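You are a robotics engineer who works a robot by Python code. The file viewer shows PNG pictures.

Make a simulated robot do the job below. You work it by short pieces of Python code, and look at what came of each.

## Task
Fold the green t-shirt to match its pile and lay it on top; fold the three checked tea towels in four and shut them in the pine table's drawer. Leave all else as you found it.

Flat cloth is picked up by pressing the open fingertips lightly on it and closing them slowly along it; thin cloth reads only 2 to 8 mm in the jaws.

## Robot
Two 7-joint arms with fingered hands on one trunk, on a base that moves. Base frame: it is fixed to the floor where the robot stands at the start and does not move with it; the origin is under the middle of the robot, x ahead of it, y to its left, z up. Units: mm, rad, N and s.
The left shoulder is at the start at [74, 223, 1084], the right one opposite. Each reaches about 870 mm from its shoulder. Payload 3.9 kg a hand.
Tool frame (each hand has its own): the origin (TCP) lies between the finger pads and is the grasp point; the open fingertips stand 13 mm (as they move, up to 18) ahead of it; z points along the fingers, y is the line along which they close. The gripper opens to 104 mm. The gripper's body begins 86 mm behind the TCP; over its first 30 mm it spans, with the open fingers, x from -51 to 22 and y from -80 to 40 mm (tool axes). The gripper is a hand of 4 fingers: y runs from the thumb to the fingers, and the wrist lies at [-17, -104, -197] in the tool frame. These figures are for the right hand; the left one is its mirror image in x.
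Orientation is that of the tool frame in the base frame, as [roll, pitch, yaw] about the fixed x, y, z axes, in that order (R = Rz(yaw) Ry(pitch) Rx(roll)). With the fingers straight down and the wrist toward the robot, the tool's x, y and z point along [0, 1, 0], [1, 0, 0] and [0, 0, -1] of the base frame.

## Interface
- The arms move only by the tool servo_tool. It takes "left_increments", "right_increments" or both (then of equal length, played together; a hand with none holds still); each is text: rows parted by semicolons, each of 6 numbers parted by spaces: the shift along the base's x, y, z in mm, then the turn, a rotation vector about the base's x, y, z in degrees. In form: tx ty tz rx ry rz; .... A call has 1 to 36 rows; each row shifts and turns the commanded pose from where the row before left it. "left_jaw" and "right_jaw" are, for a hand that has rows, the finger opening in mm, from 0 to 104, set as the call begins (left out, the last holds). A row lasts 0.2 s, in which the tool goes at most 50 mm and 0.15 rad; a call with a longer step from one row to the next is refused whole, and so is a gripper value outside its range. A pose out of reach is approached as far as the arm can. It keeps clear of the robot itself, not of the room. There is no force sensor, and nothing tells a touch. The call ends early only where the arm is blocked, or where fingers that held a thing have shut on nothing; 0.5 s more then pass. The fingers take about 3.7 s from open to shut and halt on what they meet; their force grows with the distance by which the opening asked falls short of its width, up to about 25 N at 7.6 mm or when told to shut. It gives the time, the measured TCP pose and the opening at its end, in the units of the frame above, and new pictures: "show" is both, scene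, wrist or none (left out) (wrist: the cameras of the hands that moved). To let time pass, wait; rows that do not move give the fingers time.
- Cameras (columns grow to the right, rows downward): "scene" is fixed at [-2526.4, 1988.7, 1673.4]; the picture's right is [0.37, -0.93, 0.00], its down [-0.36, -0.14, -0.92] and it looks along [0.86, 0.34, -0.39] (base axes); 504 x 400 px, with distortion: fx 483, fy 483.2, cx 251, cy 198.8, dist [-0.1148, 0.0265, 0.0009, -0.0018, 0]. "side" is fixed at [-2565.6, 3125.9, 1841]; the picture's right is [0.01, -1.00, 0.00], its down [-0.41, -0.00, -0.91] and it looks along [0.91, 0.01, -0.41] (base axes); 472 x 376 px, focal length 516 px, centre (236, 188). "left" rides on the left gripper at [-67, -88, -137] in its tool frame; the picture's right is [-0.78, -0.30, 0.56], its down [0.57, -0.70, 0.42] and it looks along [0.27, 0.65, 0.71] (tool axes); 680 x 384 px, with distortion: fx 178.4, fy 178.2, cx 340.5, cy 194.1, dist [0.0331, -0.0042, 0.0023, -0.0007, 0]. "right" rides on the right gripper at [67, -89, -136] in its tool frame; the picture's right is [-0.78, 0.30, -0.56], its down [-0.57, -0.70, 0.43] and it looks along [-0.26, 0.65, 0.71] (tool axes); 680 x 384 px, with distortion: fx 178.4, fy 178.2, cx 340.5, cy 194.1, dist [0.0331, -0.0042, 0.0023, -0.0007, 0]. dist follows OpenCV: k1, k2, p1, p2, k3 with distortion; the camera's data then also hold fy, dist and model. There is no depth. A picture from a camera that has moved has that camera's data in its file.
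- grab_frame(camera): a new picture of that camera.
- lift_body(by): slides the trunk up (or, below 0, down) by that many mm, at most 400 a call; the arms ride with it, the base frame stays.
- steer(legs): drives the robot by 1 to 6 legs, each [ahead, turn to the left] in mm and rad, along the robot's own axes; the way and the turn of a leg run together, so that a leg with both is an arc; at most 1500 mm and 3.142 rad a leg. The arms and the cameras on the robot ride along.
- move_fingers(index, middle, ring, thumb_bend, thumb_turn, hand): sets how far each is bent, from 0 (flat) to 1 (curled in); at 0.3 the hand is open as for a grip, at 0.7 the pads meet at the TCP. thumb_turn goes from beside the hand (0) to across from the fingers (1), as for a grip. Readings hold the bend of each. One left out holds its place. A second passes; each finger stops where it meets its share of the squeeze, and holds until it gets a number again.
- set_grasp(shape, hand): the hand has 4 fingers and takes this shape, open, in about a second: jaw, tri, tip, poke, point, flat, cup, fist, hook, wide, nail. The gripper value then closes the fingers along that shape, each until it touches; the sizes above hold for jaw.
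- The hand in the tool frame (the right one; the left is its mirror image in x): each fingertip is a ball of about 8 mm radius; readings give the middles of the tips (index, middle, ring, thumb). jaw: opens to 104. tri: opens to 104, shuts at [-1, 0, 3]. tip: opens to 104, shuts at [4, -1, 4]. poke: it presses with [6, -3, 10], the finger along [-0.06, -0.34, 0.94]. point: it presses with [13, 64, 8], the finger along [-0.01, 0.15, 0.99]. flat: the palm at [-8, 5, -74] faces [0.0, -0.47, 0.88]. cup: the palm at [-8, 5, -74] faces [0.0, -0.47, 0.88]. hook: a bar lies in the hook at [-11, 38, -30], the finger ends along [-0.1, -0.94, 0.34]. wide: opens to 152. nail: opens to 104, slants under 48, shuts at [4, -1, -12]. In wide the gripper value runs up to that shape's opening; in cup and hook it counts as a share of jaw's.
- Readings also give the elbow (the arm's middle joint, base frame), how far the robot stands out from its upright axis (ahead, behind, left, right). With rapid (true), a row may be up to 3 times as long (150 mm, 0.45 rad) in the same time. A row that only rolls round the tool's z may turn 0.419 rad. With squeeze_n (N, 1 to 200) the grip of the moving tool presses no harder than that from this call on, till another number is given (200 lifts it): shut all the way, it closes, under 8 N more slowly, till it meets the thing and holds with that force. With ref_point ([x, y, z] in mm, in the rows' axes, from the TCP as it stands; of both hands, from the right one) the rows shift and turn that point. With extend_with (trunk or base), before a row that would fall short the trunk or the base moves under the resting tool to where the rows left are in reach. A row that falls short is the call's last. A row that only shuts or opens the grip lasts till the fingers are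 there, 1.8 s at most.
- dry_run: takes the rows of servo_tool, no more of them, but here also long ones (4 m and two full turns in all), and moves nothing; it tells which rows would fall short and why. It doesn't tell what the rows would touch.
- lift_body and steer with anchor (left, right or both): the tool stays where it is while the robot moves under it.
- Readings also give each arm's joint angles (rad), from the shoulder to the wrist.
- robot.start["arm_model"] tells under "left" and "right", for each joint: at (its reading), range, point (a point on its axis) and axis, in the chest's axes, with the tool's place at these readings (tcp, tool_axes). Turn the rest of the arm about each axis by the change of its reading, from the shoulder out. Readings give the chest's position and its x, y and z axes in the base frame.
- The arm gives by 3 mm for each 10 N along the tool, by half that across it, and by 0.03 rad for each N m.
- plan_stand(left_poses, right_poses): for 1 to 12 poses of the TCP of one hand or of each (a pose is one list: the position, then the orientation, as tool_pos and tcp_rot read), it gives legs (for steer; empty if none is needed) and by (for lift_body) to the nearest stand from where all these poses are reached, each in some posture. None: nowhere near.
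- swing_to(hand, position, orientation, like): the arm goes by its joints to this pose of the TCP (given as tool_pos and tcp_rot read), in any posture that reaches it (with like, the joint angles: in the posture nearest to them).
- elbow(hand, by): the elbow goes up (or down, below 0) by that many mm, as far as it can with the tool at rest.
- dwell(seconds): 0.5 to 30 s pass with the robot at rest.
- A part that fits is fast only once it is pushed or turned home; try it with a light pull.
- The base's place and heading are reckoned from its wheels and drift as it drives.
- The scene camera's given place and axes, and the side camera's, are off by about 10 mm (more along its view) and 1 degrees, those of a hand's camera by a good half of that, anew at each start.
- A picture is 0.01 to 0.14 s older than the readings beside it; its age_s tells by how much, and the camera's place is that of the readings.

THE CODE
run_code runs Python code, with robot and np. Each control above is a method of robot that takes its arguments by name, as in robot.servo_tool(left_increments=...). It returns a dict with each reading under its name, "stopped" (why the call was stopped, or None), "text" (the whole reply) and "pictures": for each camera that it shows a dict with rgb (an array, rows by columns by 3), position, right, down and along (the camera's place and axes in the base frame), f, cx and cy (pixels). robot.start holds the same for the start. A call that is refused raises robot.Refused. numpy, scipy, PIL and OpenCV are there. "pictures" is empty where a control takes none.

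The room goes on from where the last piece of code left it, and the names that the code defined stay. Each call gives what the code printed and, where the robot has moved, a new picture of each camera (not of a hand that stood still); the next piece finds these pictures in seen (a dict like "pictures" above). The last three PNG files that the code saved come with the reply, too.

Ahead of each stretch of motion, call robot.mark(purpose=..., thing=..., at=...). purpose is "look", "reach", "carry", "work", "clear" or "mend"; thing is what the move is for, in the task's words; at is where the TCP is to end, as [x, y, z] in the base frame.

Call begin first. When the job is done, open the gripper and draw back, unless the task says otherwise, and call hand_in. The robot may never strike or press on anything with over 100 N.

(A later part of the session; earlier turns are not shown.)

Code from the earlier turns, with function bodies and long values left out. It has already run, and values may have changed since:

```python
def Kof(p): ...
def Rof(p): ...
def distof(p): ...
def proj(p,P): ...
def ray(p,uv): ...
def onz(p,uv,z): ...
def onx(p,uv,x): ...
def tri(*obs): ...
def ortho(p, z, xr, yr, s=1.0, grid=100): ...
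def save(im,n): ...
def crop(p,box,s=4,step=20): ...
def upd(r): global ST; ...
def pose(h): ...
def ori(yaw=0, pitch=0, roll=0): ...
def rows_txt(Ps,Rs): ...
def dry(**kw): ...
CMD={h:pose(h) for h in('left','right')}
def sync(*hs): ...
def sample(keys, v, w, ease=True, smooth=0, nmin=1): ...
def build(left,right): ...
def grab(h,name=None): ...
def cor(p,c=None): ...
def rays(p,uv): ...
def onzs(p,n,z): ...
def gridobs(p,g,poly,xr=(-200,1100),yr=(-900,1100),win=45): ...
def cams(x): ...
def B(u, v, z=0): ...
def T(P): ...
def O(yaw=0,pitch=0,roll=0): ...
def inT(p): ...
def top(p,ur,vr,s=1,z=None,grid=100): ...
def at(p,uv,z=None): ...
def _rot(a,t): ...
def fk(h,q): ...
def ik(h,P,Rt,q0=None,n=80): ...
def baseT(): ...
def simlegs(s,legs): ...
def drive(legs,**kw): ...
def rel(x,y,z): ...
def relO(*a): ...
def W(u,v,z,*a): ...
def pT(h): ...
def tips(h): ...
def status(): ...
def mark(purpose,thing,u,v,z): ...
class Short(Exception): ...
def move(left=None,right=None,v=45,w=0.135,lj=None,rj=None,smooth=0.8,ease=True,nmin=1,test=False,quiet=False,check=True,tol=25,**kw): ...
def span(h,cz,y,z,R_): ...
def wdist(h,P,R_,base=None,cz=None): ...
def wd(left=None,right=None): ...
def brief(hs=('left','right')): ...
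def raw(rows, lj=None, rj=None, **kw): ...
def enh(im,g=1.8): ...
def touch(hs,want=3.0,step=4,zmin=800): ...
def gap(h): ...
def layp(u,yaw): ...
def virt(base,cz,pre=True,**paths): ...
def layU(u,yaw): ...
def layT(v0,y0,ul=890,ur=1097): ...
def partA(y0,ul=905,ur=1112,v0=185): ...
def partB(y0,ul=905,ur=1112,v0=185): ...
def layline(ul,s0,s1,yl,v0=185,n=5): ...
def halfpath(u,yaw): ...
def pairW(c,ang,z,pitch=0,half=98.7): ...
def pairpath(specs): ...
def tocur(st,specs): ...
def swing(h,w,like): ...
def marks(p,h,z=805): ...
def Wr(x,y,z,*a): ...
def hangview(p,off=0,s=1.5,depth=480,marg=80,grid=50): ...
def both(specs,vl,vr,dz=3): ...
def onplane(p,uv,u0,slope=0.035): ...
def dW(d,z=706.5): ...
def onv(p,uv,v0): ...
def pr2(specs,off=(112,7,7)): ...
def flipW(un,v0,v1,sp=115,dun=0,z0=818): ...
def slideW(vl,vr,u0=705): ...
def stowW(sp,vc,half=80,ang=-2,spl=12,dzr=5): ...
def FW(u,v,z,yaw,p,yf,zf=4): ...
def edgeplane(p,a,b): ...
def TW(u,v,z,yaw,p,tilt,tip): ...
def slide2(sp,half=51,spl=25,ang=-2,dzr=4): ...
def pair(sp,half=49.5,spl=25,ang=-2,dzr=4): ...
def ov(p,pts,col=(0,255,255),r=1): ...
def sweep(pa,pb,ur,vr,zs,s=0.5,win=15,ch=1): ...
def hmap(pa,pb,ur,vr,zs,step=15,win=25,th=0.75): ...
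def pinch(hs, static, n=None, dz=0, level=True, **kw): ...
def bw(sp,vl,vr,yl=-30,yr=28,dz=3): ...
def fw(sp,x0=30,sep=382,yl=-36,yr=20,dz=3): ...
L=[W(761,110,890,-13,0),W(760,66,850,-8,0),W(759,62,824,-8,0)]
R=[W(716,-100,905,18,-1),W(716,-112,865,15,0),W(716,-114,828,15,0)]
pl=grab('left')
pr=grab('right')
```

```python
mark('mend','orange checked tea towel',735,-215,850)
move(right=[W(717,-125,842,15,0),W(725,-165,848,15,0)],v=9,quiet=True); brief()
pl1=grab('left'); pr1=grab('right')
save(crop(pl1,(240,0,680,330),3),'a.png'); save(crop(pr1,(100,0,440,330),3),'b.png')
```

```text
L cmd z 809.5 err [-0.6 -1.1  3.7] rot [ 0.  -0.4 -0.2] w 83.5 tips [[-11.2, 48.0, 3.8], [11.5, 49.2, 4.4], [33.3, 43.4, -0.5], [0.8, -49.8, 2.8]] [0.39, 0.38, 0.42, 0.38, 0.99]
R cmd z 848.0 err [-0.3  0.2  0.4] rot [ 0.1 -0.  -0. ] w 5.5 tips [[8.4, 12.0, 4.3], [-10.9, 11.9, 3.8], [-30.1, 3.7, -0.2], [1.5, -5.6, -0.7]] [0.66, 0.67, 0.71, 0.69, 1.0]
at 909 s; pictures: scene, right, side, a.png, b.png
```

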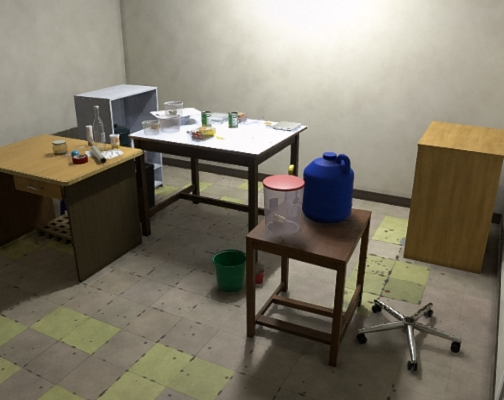

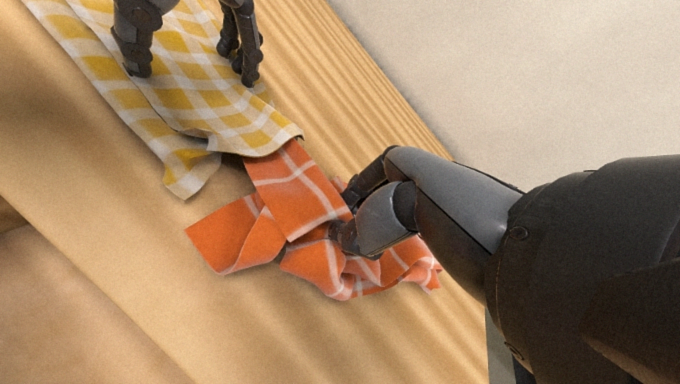

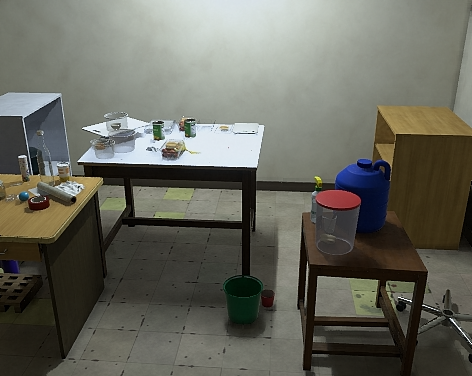

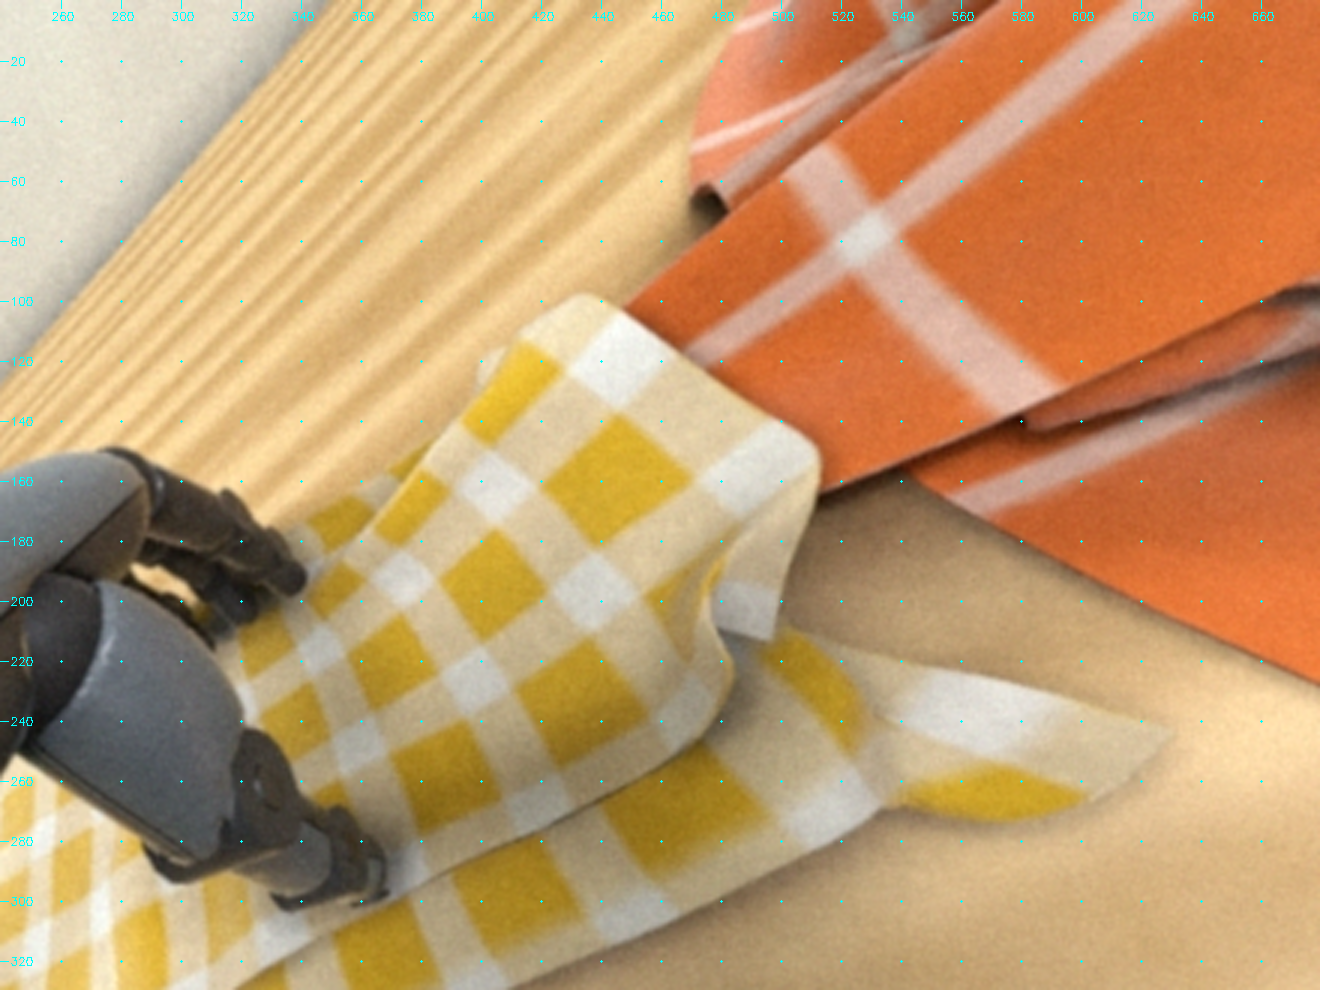

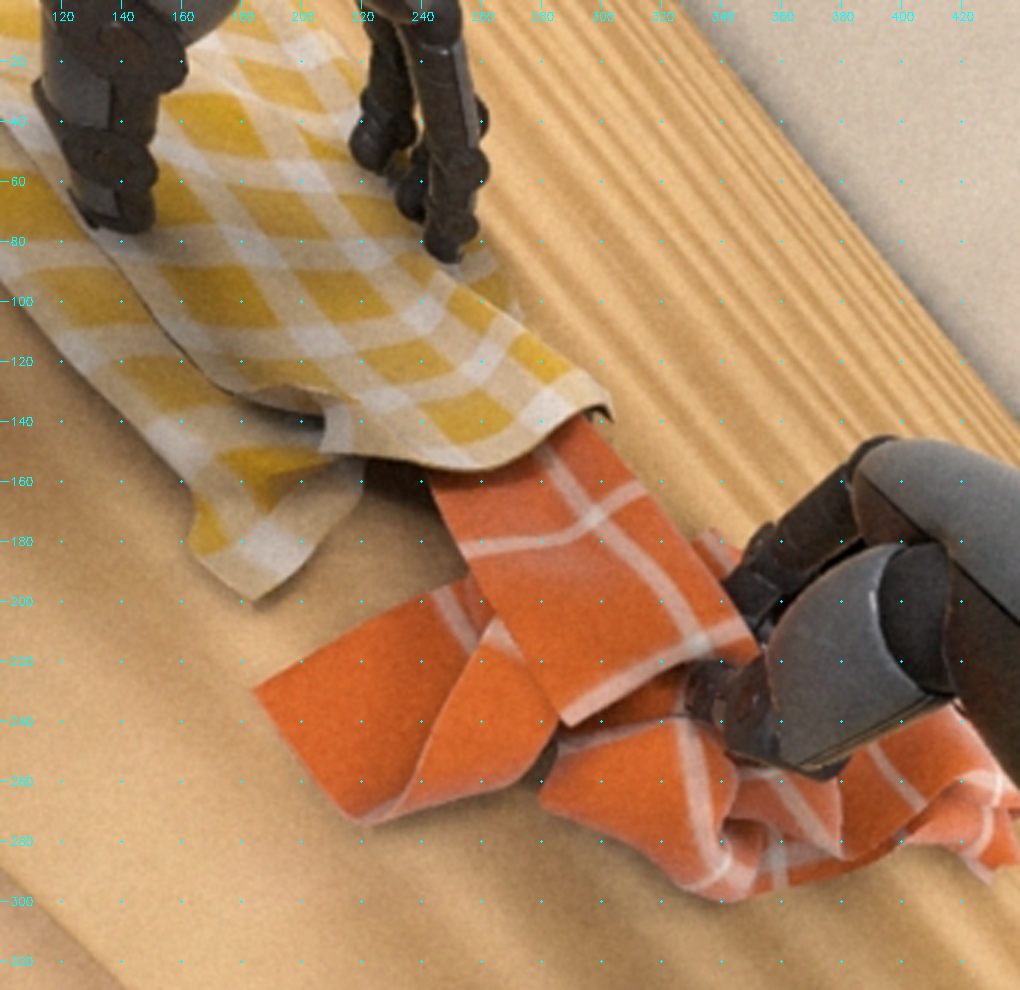

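```python
move(right=[W(730,-200,846,15,0)],v=7,quiet=True); brief()
pl1=grab('left'); pr1=grab('right')
save(crop(pl1,(240,0,680,330),3),'a.png'); save(crop(pr1,(80,0,440,330),3),'b.png')
```

```text
L cmd z 809.5 err [-0.5 -1.2  3.7] rot [ 0.  -0.3 -0.1] w 83.2 tips [[-11.7, 49.2, 4.9], [11.5, 49.2, 4.4], [33.1, 43.0, 0.1], [-0.1, -49.9, 2.6]] [0.38, 0.39, 0.43, 0.38, 0.99]
R cmd z 846.0 err [-0.5  1.3  0.3] rot [ 0.2 -0.  -0. ] w 4.6 tips [[8.4, 12.0, 4.3], [-10.9, 11.0, 3.9], [-30.1, 3.7, -0.2], [1.5, -5.6, -0.7]] [0.66, 0.67, 0.71, 0.69, 1.0]
at 911 s; pictures: scene, right, side, a.png, b.png
```

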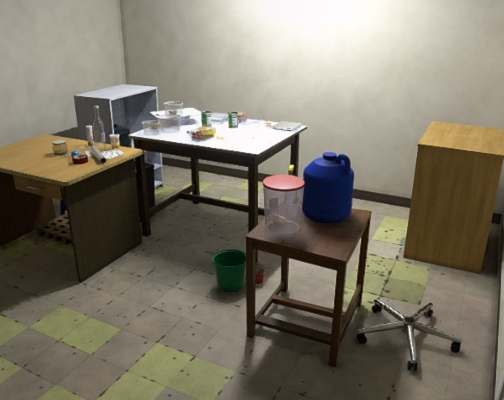

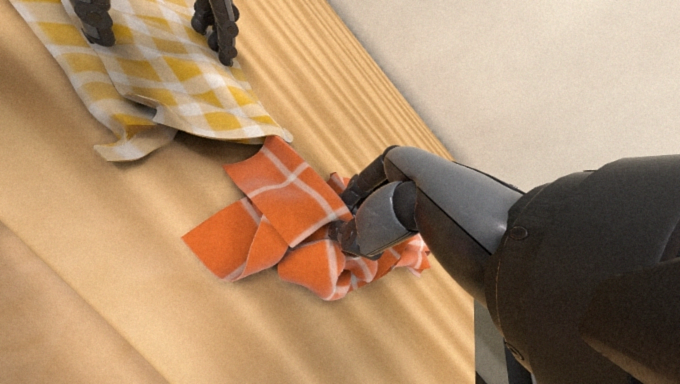

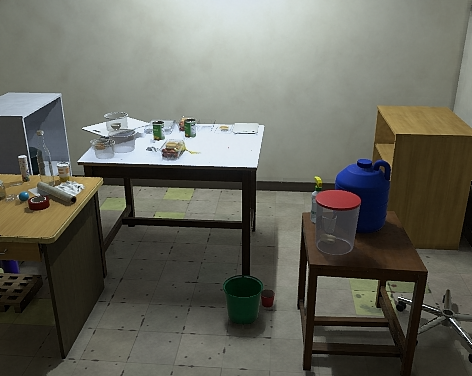

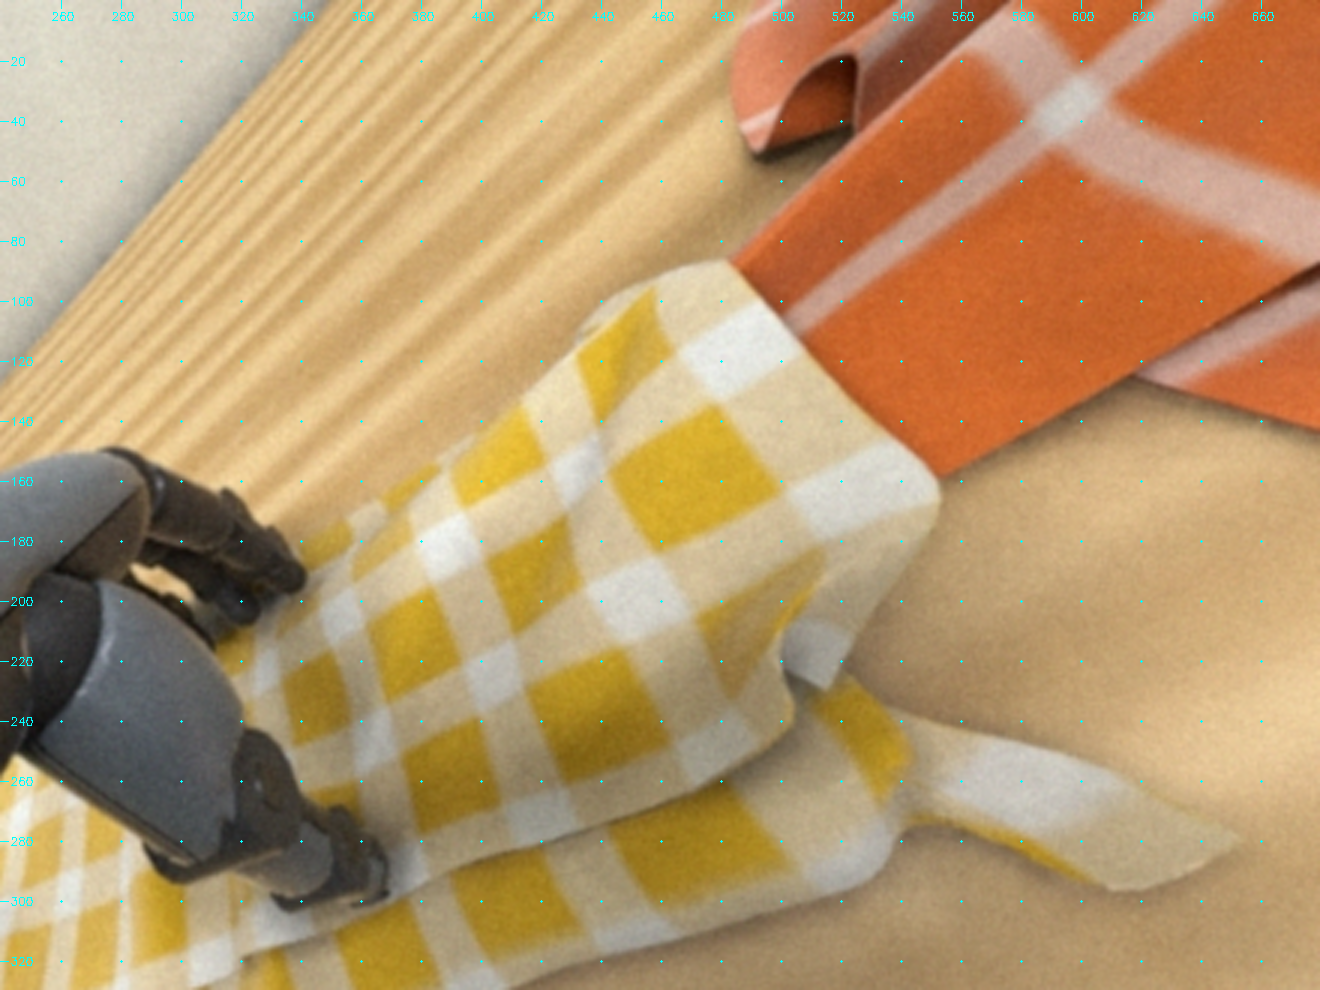

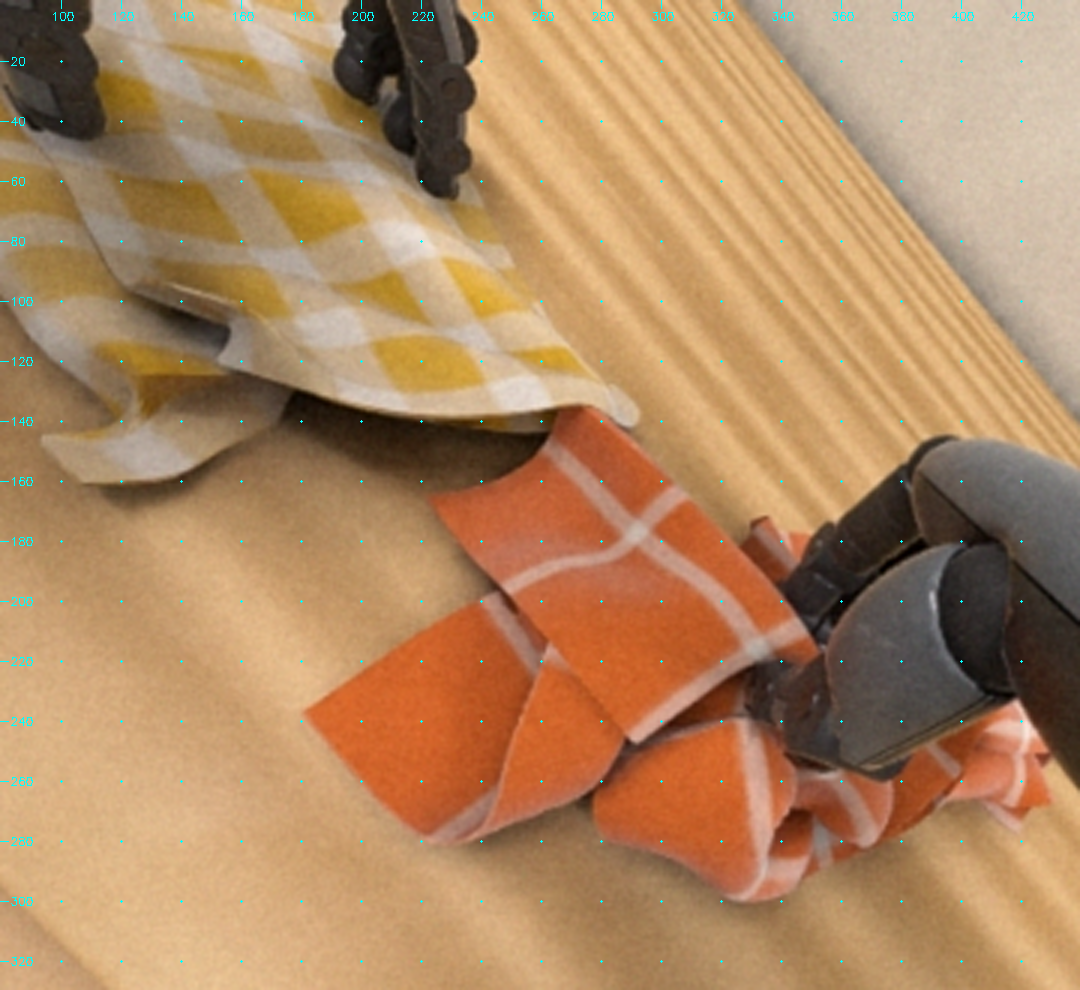

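```python
touch(['left'],want=8,zmin=795)
for i in range(3):
    raw({'right':[(1,-4,0),(1,-4,0)]}); brief()
    if T(pose('right')[0]-CMD['right'][0])[1]>4.5: break
pl1=grab('left'); pr1=grab('right')
save(crop(pl1,(240,0,680,330),3),'a.png'); save(crop(pr1,(180,70,380,270),6),'b.png')
```

```text
L cmd z 804.7 err [-0.3 -1.4  8. ] rot [-0.  -0.6 -0.1] w 82.9 tips [[-11.1, 48.0, 4.3], [11.5, 49.2, 4.4], [33.1, 43.0, 0.1], [1.1, -50.6, 3.1]] [0.38, 0.39, 0.43, 0.38, 0.99]
L cmd z 804.7 err [-0.4 -2.3  8.2] rot [-0.  -0.6 -0.3] w 82.9 tips [[-11.1, 49.7, 4.1], [10.7, 49.3, 1.9], [33.1, 43.0, 0.1], [1.1, -50.6, 3.1]] [0.38, 0.39, 0.43, 0.38, 0.99]
R cmd z 846.0 err [-0.3  2.1  0.3] rot [ 0.2 -0.   0.1] w 4.6 tips [[7.7, 12.3, 5.2], [-10.9, 11.0, 3.9], [-30.1, 3.7, -0.2], [1.6, -4.8, 0.2]] [0.66, 0.67, 0.71, 0.69, 1.0]
L cmd z 804.7 err [-0.5 -2.8  8.2] rot [-0.1 -0.6 -0.5] w 82.9 tips [[-11.1, 49.7, 4.1], [10.7, 49.3, 1.9], [33.1, 43.0, 0.1], [1.1, -50.6, 3.1]] [0.38, 0.39, 0.43, 0.38, 0.99]
R cmd z 846.0 err [-0.4  2.1  0.1] rot [ 0.2 -0.   0.1] w 4.6 tips [[7.7, 12.3, 5.2], [-10.9, 11.0, 3.9], [-30.1, 3.7, -0.2], [1.6, -4.8, 0.2]] [0.66, 0.67, 0.71, 0.69, 1.0]
L cmd z 804.7 err [-0.5 -2.7  8.2] rot [-0.1 -0.5 -0.4] w 82.9 tips [[-11.1, 49.7, 4.1], [10.7, 49.3, 1.9], [33.1, 43.0, 0.1], [1.1, -50.6, 3.1]] [0.38, 0.39, 0.43, 0.38, 0.99]
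R cmd z 846.0 err [-1.2  2.3  0.8] rot [0.2 0.1 0.2] w 4.6 tips [[7.7, 12.3, 5.2], [-10.9, 11.0, 3.9], [-30.1, 3.7, -0.2], [1.6, -4.8, 0.2]] [0.66, 0.67, 0.71, 0.69, 1.0]
at 914 s; pictures: scene, right, side, a.png, b.png
```

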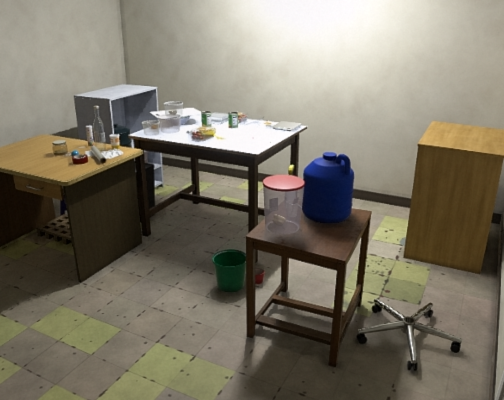

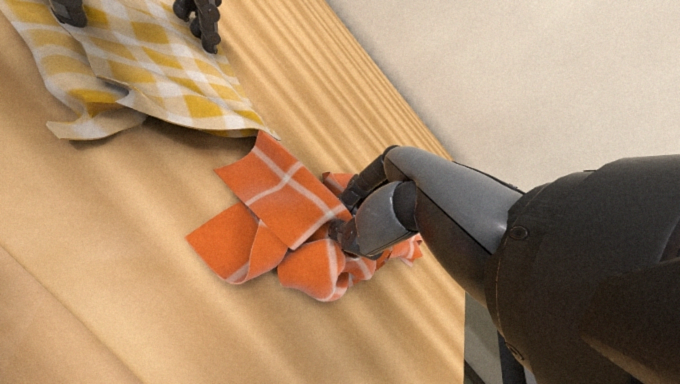

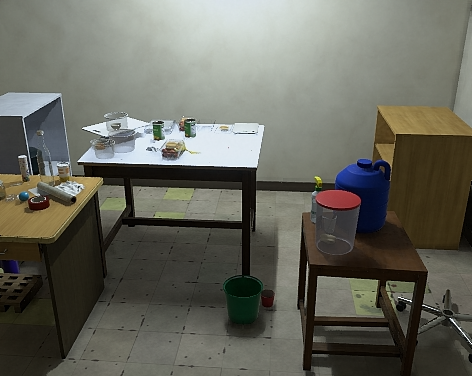

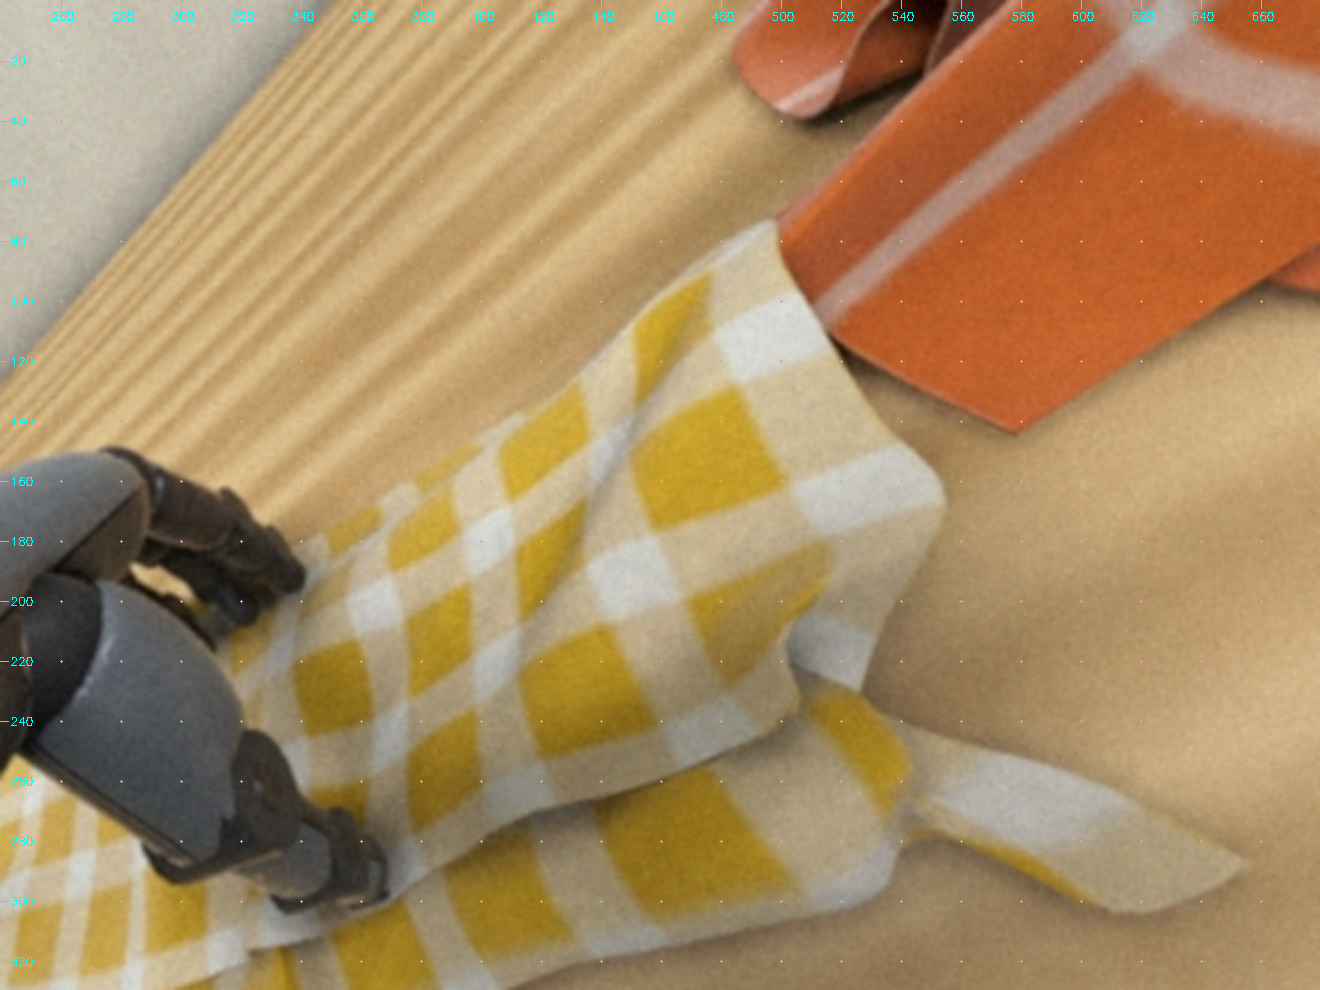

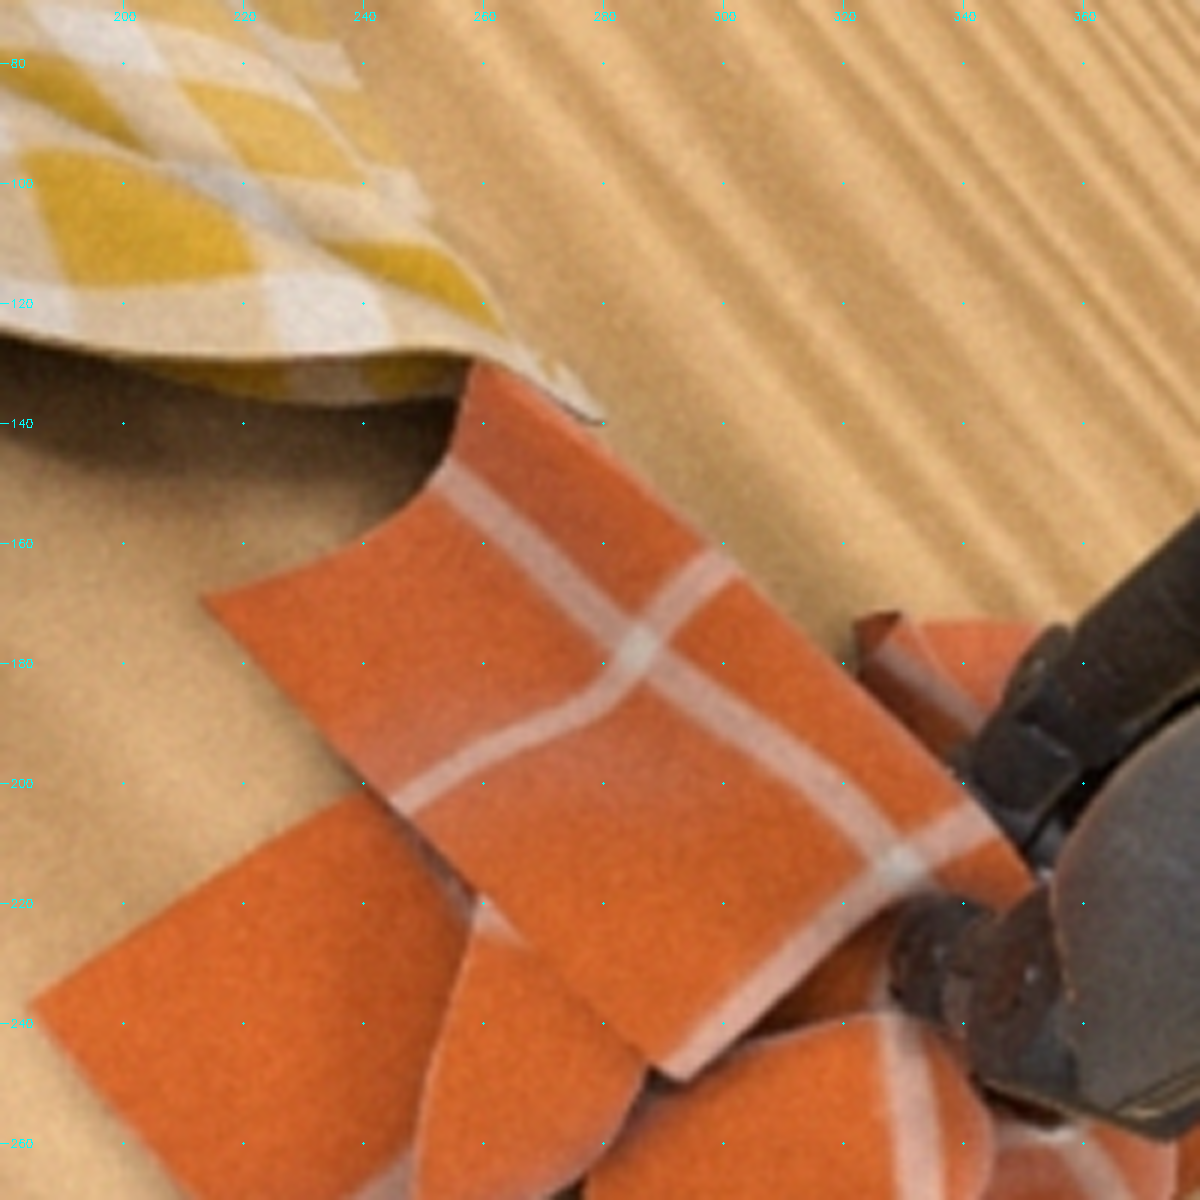

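```python
print(tri((inT(pl1),(498,73)),(inT(pr1),(279,140))), tri((inT(pl1),(510,110)),(inT(pr1),(234,124))), tri((inT(pl1),(579,143)),(inT(pr1),(213,169))))
print(pT('left'),pT('right'))
save(top(pl1,(620,900),(-260,120),3,z=830,grid=20),'a.png'); save(top(pr1,(620,900),(-260,120),3,z=830,grid=20),'b.png')
```

```text
(array([ 765.8, -111.5,  828.4]), array([2.4, 2.4])) (array([733.8, -83.1, 834. ]), array([2.3, 2.3])) (array([705.1, -98.8, 801.8]), array([0.7, 0.7]))
[758.5  59.3 812.9] [ 734.8 -221.7  846.8]
at 914 s; pictures: a.png, b.png
```

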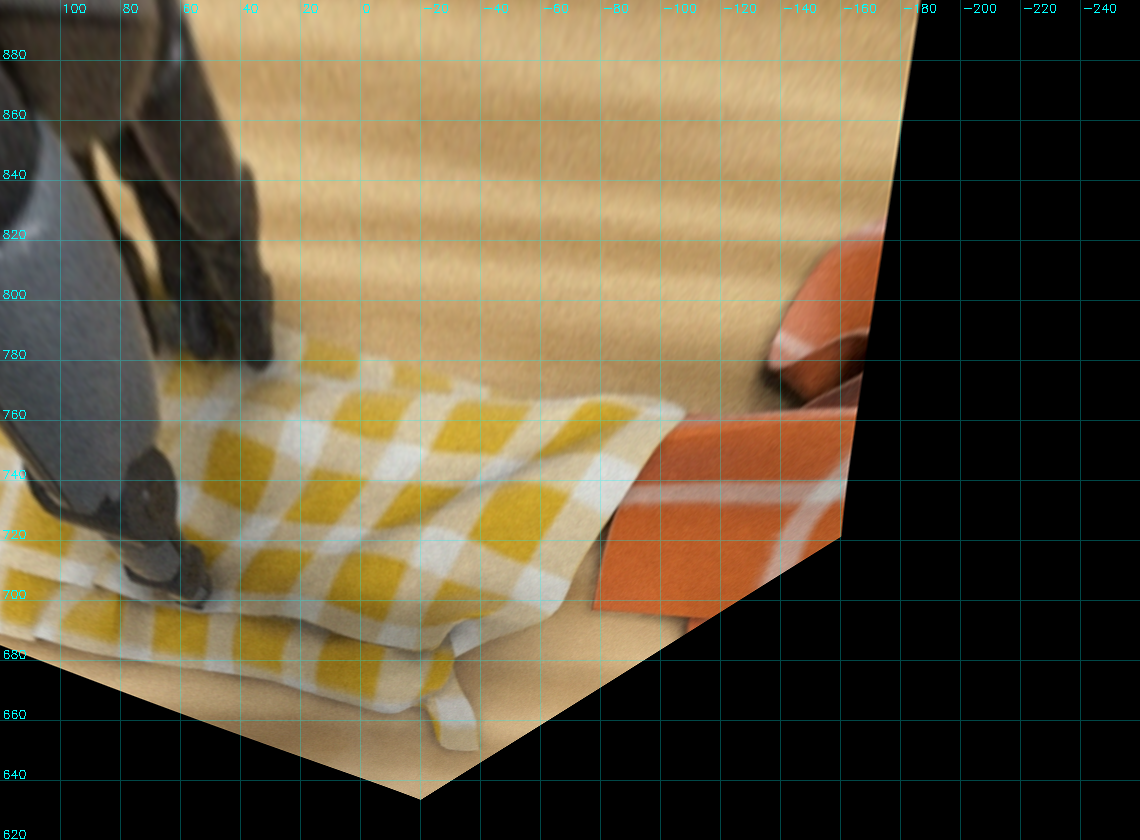

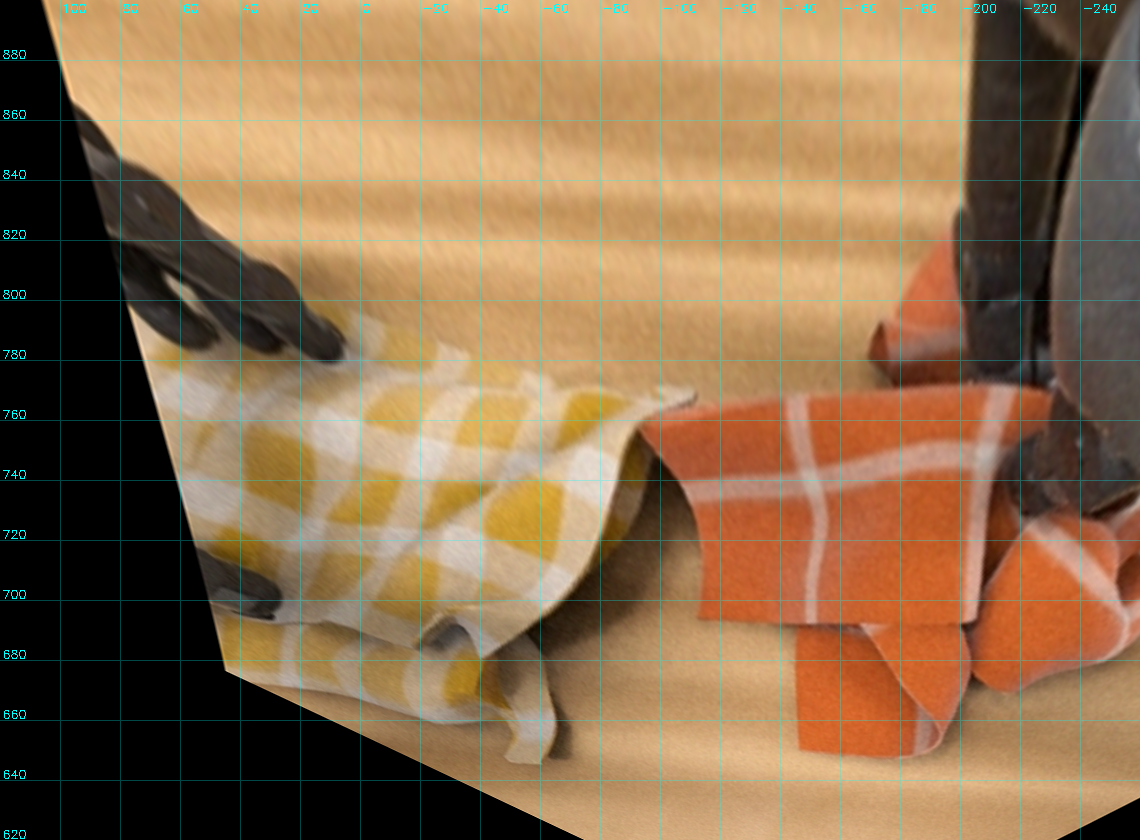

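```python
mark('mend','yellow checked tea towel',755,-45,812)
Rw=W(735,-208,846,18,0)
move(left=[W(759,60,813,-8,0),W(758,50,858,-10,0),W(756,-35,862,-16,0),W(756,-42,820,-16,0)],right=[Rw]*4,lj=70,v=[8,20,25,12],quiet=True)
touch(['left'],want=3.5,zmin=798); print(np.round(tips('left')))
pinch(['left'],static=None)
pl1=grab('left'); pr1=grab('right')
save(crop(pl1,(280,60,600,330),4),'a.png'); save(crop(pr1,(160,50,380,270),5),'b.png')
```

```text
STOPPED stopped in row 8 (left hand): the held thing left the tool; the commanded pose is now the measured one []
L T [756.1 -14.8 860.9] err [ 0.1 27.2 40.9] rerr 1.8 w 53.4 elb [480. 302. 940.] q [0.67, 0.37, -0.78, 1.77, 0.26, -1.51, 0.9]
   tips [[-9.9, 38.1, 4.2], [10.3, 37.1, 4.1], [33.2, 35.9, 1.3], [-0.1, -38.3, 1.7]]
R T [ 734.7 -208.8  846.4] err [-0.3 -0.8  0.4] rerr 0.3 w 4.3 elb [ 317. -338.  931.] q [0.4, 0.62, -0.37, 1.88, 0.66, -1.31, 0.18]
   tips [[7.7, 12.3, 5.2], [-11.0, 11.3, 4.3], [-30.1, 3.7, -0.2], [1.6, -4.8, 0.2]]
t 916.0 baseT [160.1  58.6] -8.2 chest z 1140.4
Traceback (most recent call last):
  File "code341", line 3, in <module>
    move(left=[W(759,60,813,-8,0),W(758,50,858,-10,0),W(756,-35,862,-16,0),W(756,-42,820,-16,0)],right=[Rw]*4,lj=70,v=[8,20,25,12],quiet=True)
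    ~~~~^^^^^^^^^^^^^^^^^^^^^^^^^^^^^^^^^^^^^^^^^^^^^^^^^^^^^^^^^^^^^^^^^^^^^^^^^^^^^^^^^^^^^^^^^^^^^^^^^^^^^^^^^^^^^^^^^^^^^^^^^^^^^^^^^^^^^^
  File "code20", line 24, in move
    print('STOPPED',r['stopped'],[s for s in r['text'].split('\n') if 'short' in s]); status(); sync(*out); raise RuntimeError('stopped')
                                                                                                            ^^^^^^^^^^^^^^^^^^^^^^^^^^^^^
RuntimeError: stopped
at 916 s; pictures: scene, right, left, side
```

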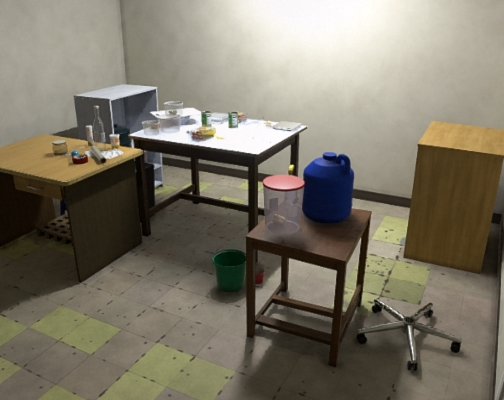

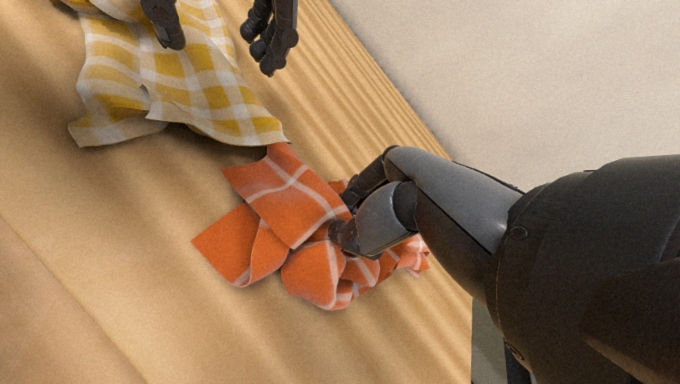

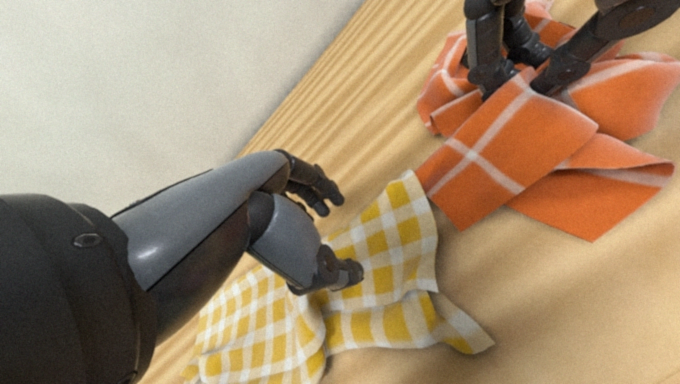

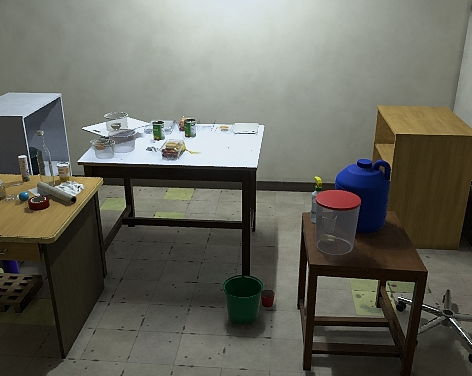

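```python
pl1=grab('left'); pr1=grab('right')
k=tri((inT(pl1),(414,170)),(inT(pr1),(289,142))); print(k)
k=k[0]
move(left=[W(k[0]-8,k[1]+58,858,-16,0),W(k[0]-8,k[1]+55,820,-16,0)],lj=72,v=[8,10],quiet=True)
touch(['left'],want=3.5,zmin=798); print(np.round(tips('left')))
pinch(['left'],static=None)
pl1=grab('left'); pr1=grab('right')
save(crop(pl1,(280,60,600,330),4),'a.png'); save(crop(pr1,(160,50,380,270),5),'b.png')
```

```text
(array([ 761.3, -108. ,  839.5]), array([0.8, 0.8]))
L cmd z 809.5 err [ 0.6 -0.1  3.5] rot [ 0.   0.3 -0. ] w 69.9 tips [[-11.1, 43.4, 4.3], [10.5, 43.9, 3.2], [32.9, 44.5, 1.4], [0.0, -44.8, 2.6]] [0.43, 0.42, 0.42, 0.43, 0.99]
[[792. -76. 808.]
 [799. -55. 810.]
 [806. -34. 811.]
 [711. -41. 811.]]
L cmd z 809.5 err [-0.4 -0.6  4.3] rot [ 0.  0. -0.] w 0.0 tips [[-6.9, 1.1, 4.0], [11.8, 1.1, 4.0], [28.4, 0.4, 0.6], [0.9, -15.9, 3.2]] [0.7, 0.71, 0.72, 0.65, 1.0]
gap {'left': (17.0, 17.0)}
at 926 s; pictures: scene, left, side, a.png, b.png
```

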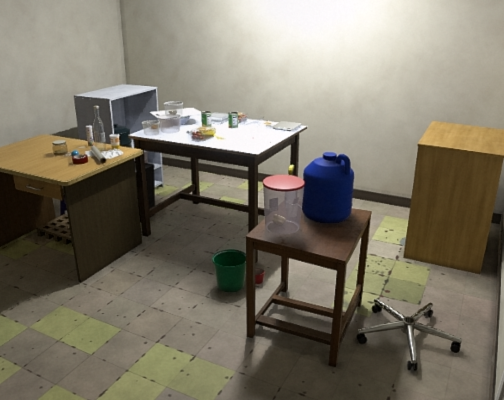

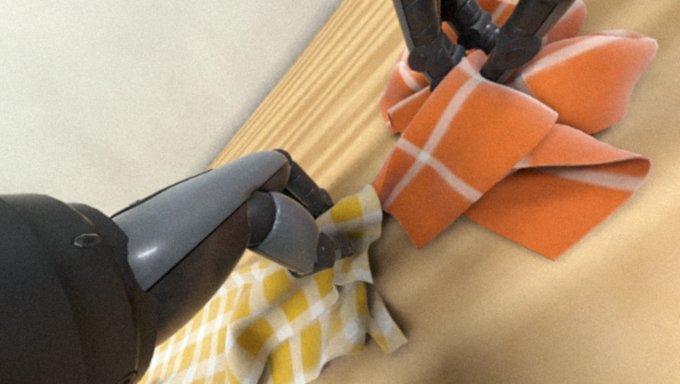

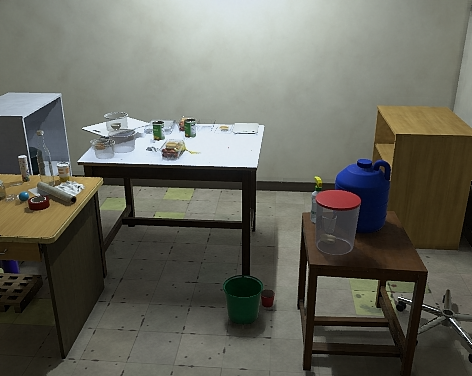

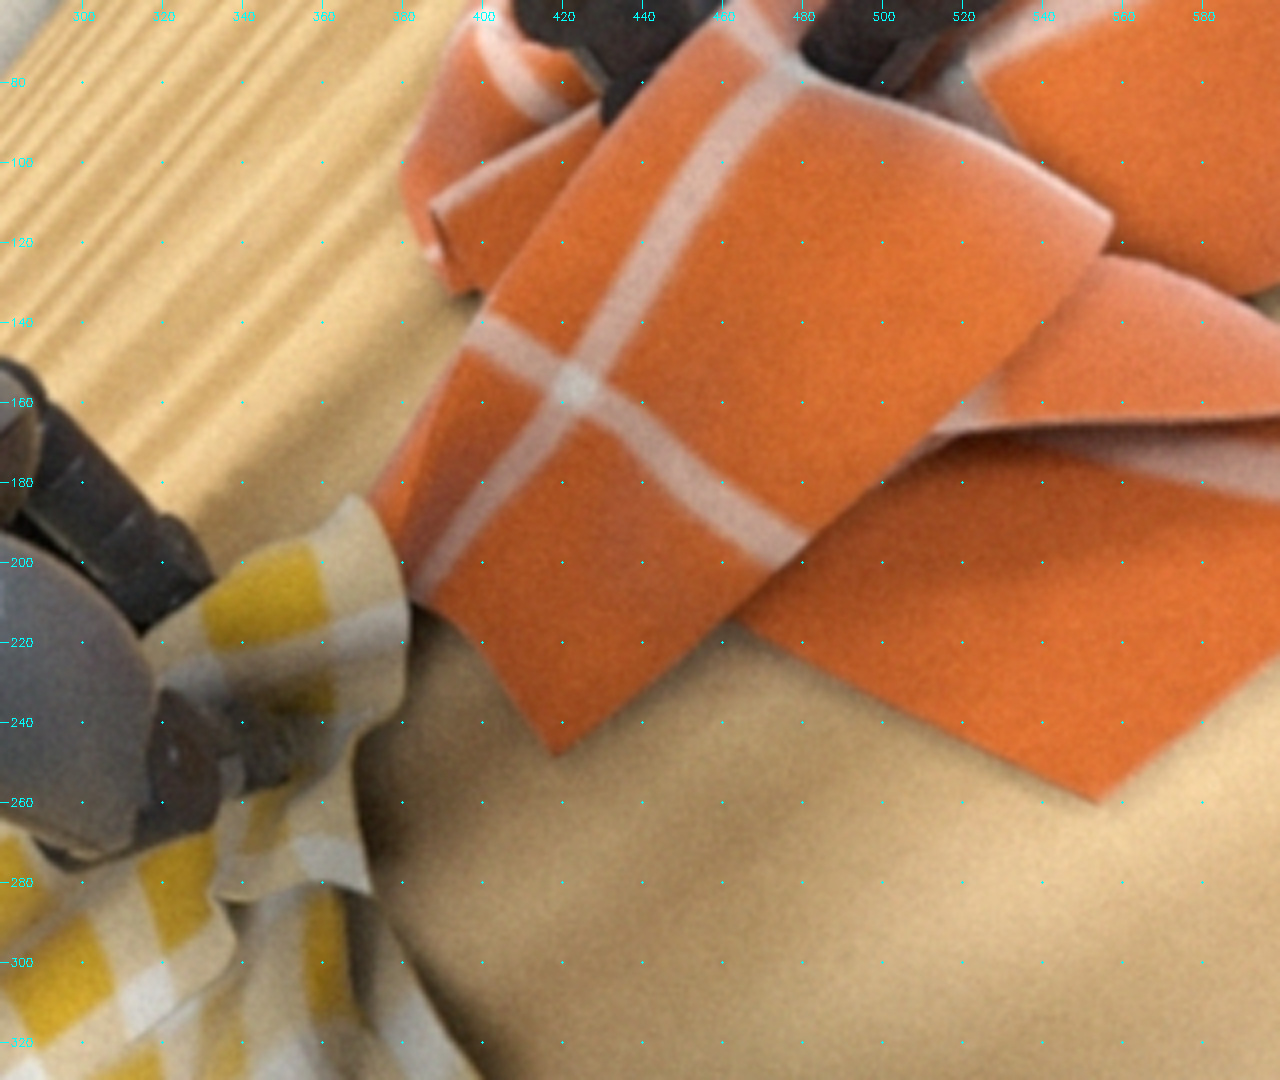

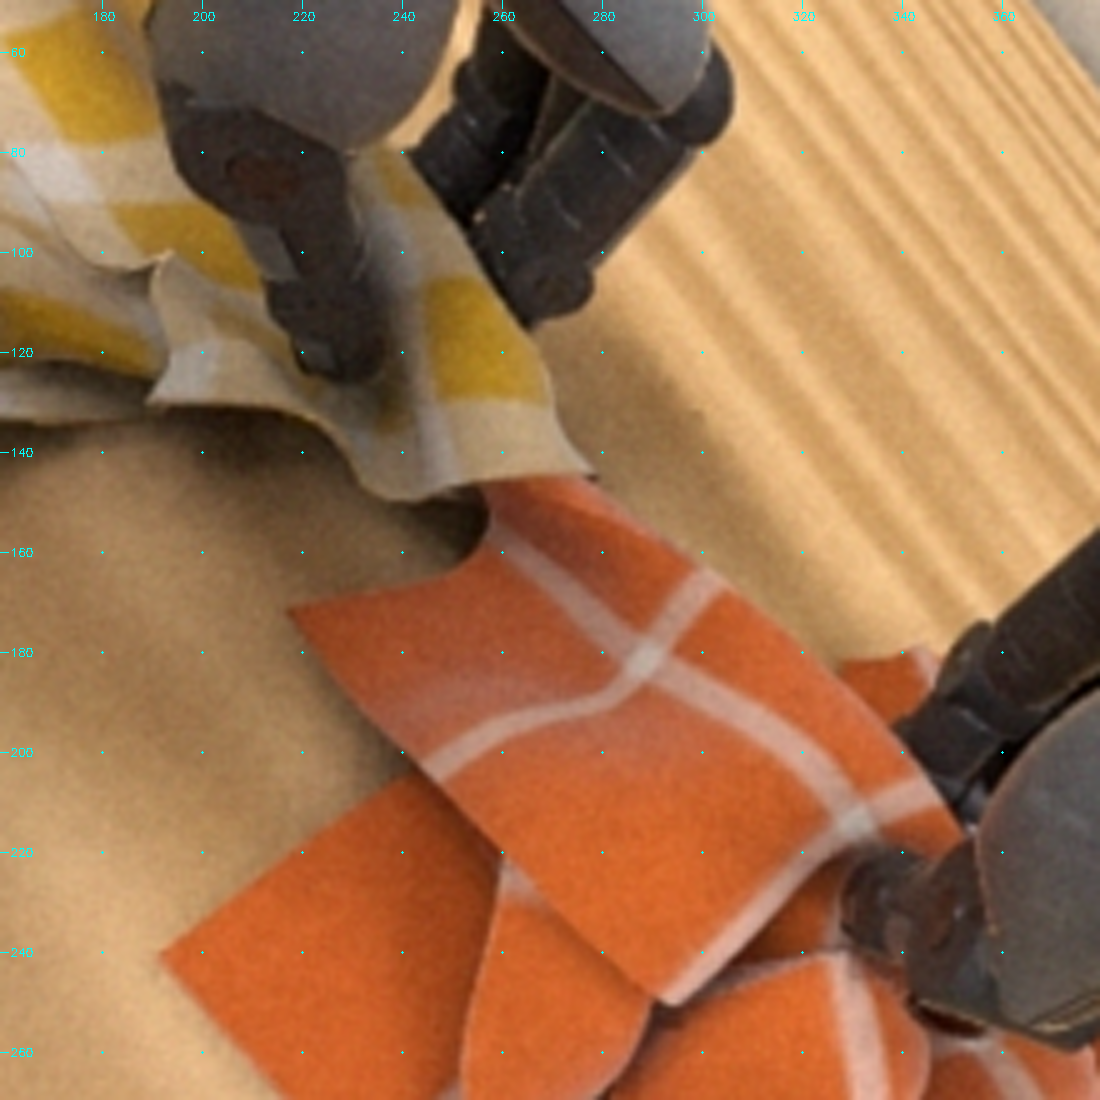

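```python
mark('mend','orange checked tea towel',735,-270,835)
p=pT('left')
move(left=[W(p[0],p[1],824,-16,0)],right=[W(742,-218,836,18,0)],v=6,quiet=True)
es=[]
for i in range(8):
    raw({'right':[(0,-4,0),(0,-4,0)]})
    er=T(pose('right')[0]-CMD['right'][0])[1]; el=T(pose('left')[0]-CMD['left'][0])[1]; es.append(er-el)
    print(i,round(er,1),round(el,1),gap('left'),gap('right'))
    if er-el>10 or (max(es)>4 and er-el<max(es)-2.5): break
pl1=grab('left'); pr1=grab('right')
save(crop(pl1,(280,30,600,300),4),'a.png'); save(crop(pr1,(130,20,380,270),4),'b.png')
```

```text
0 1.9 -1.7 (15.2, 15.2) (17.1, 16.1)
1 3.5 -2.9 (16.0, 15.2) (17.1, 16.1)
2 4.9 -3.7 (16.0, 15.3) (16.7, 15.1)
3 5.7 -4.8 (16.0, 15.3) (17.1, 13.5)
at 930 s; pictures: scene, right, left, side, a.png, b.png
```

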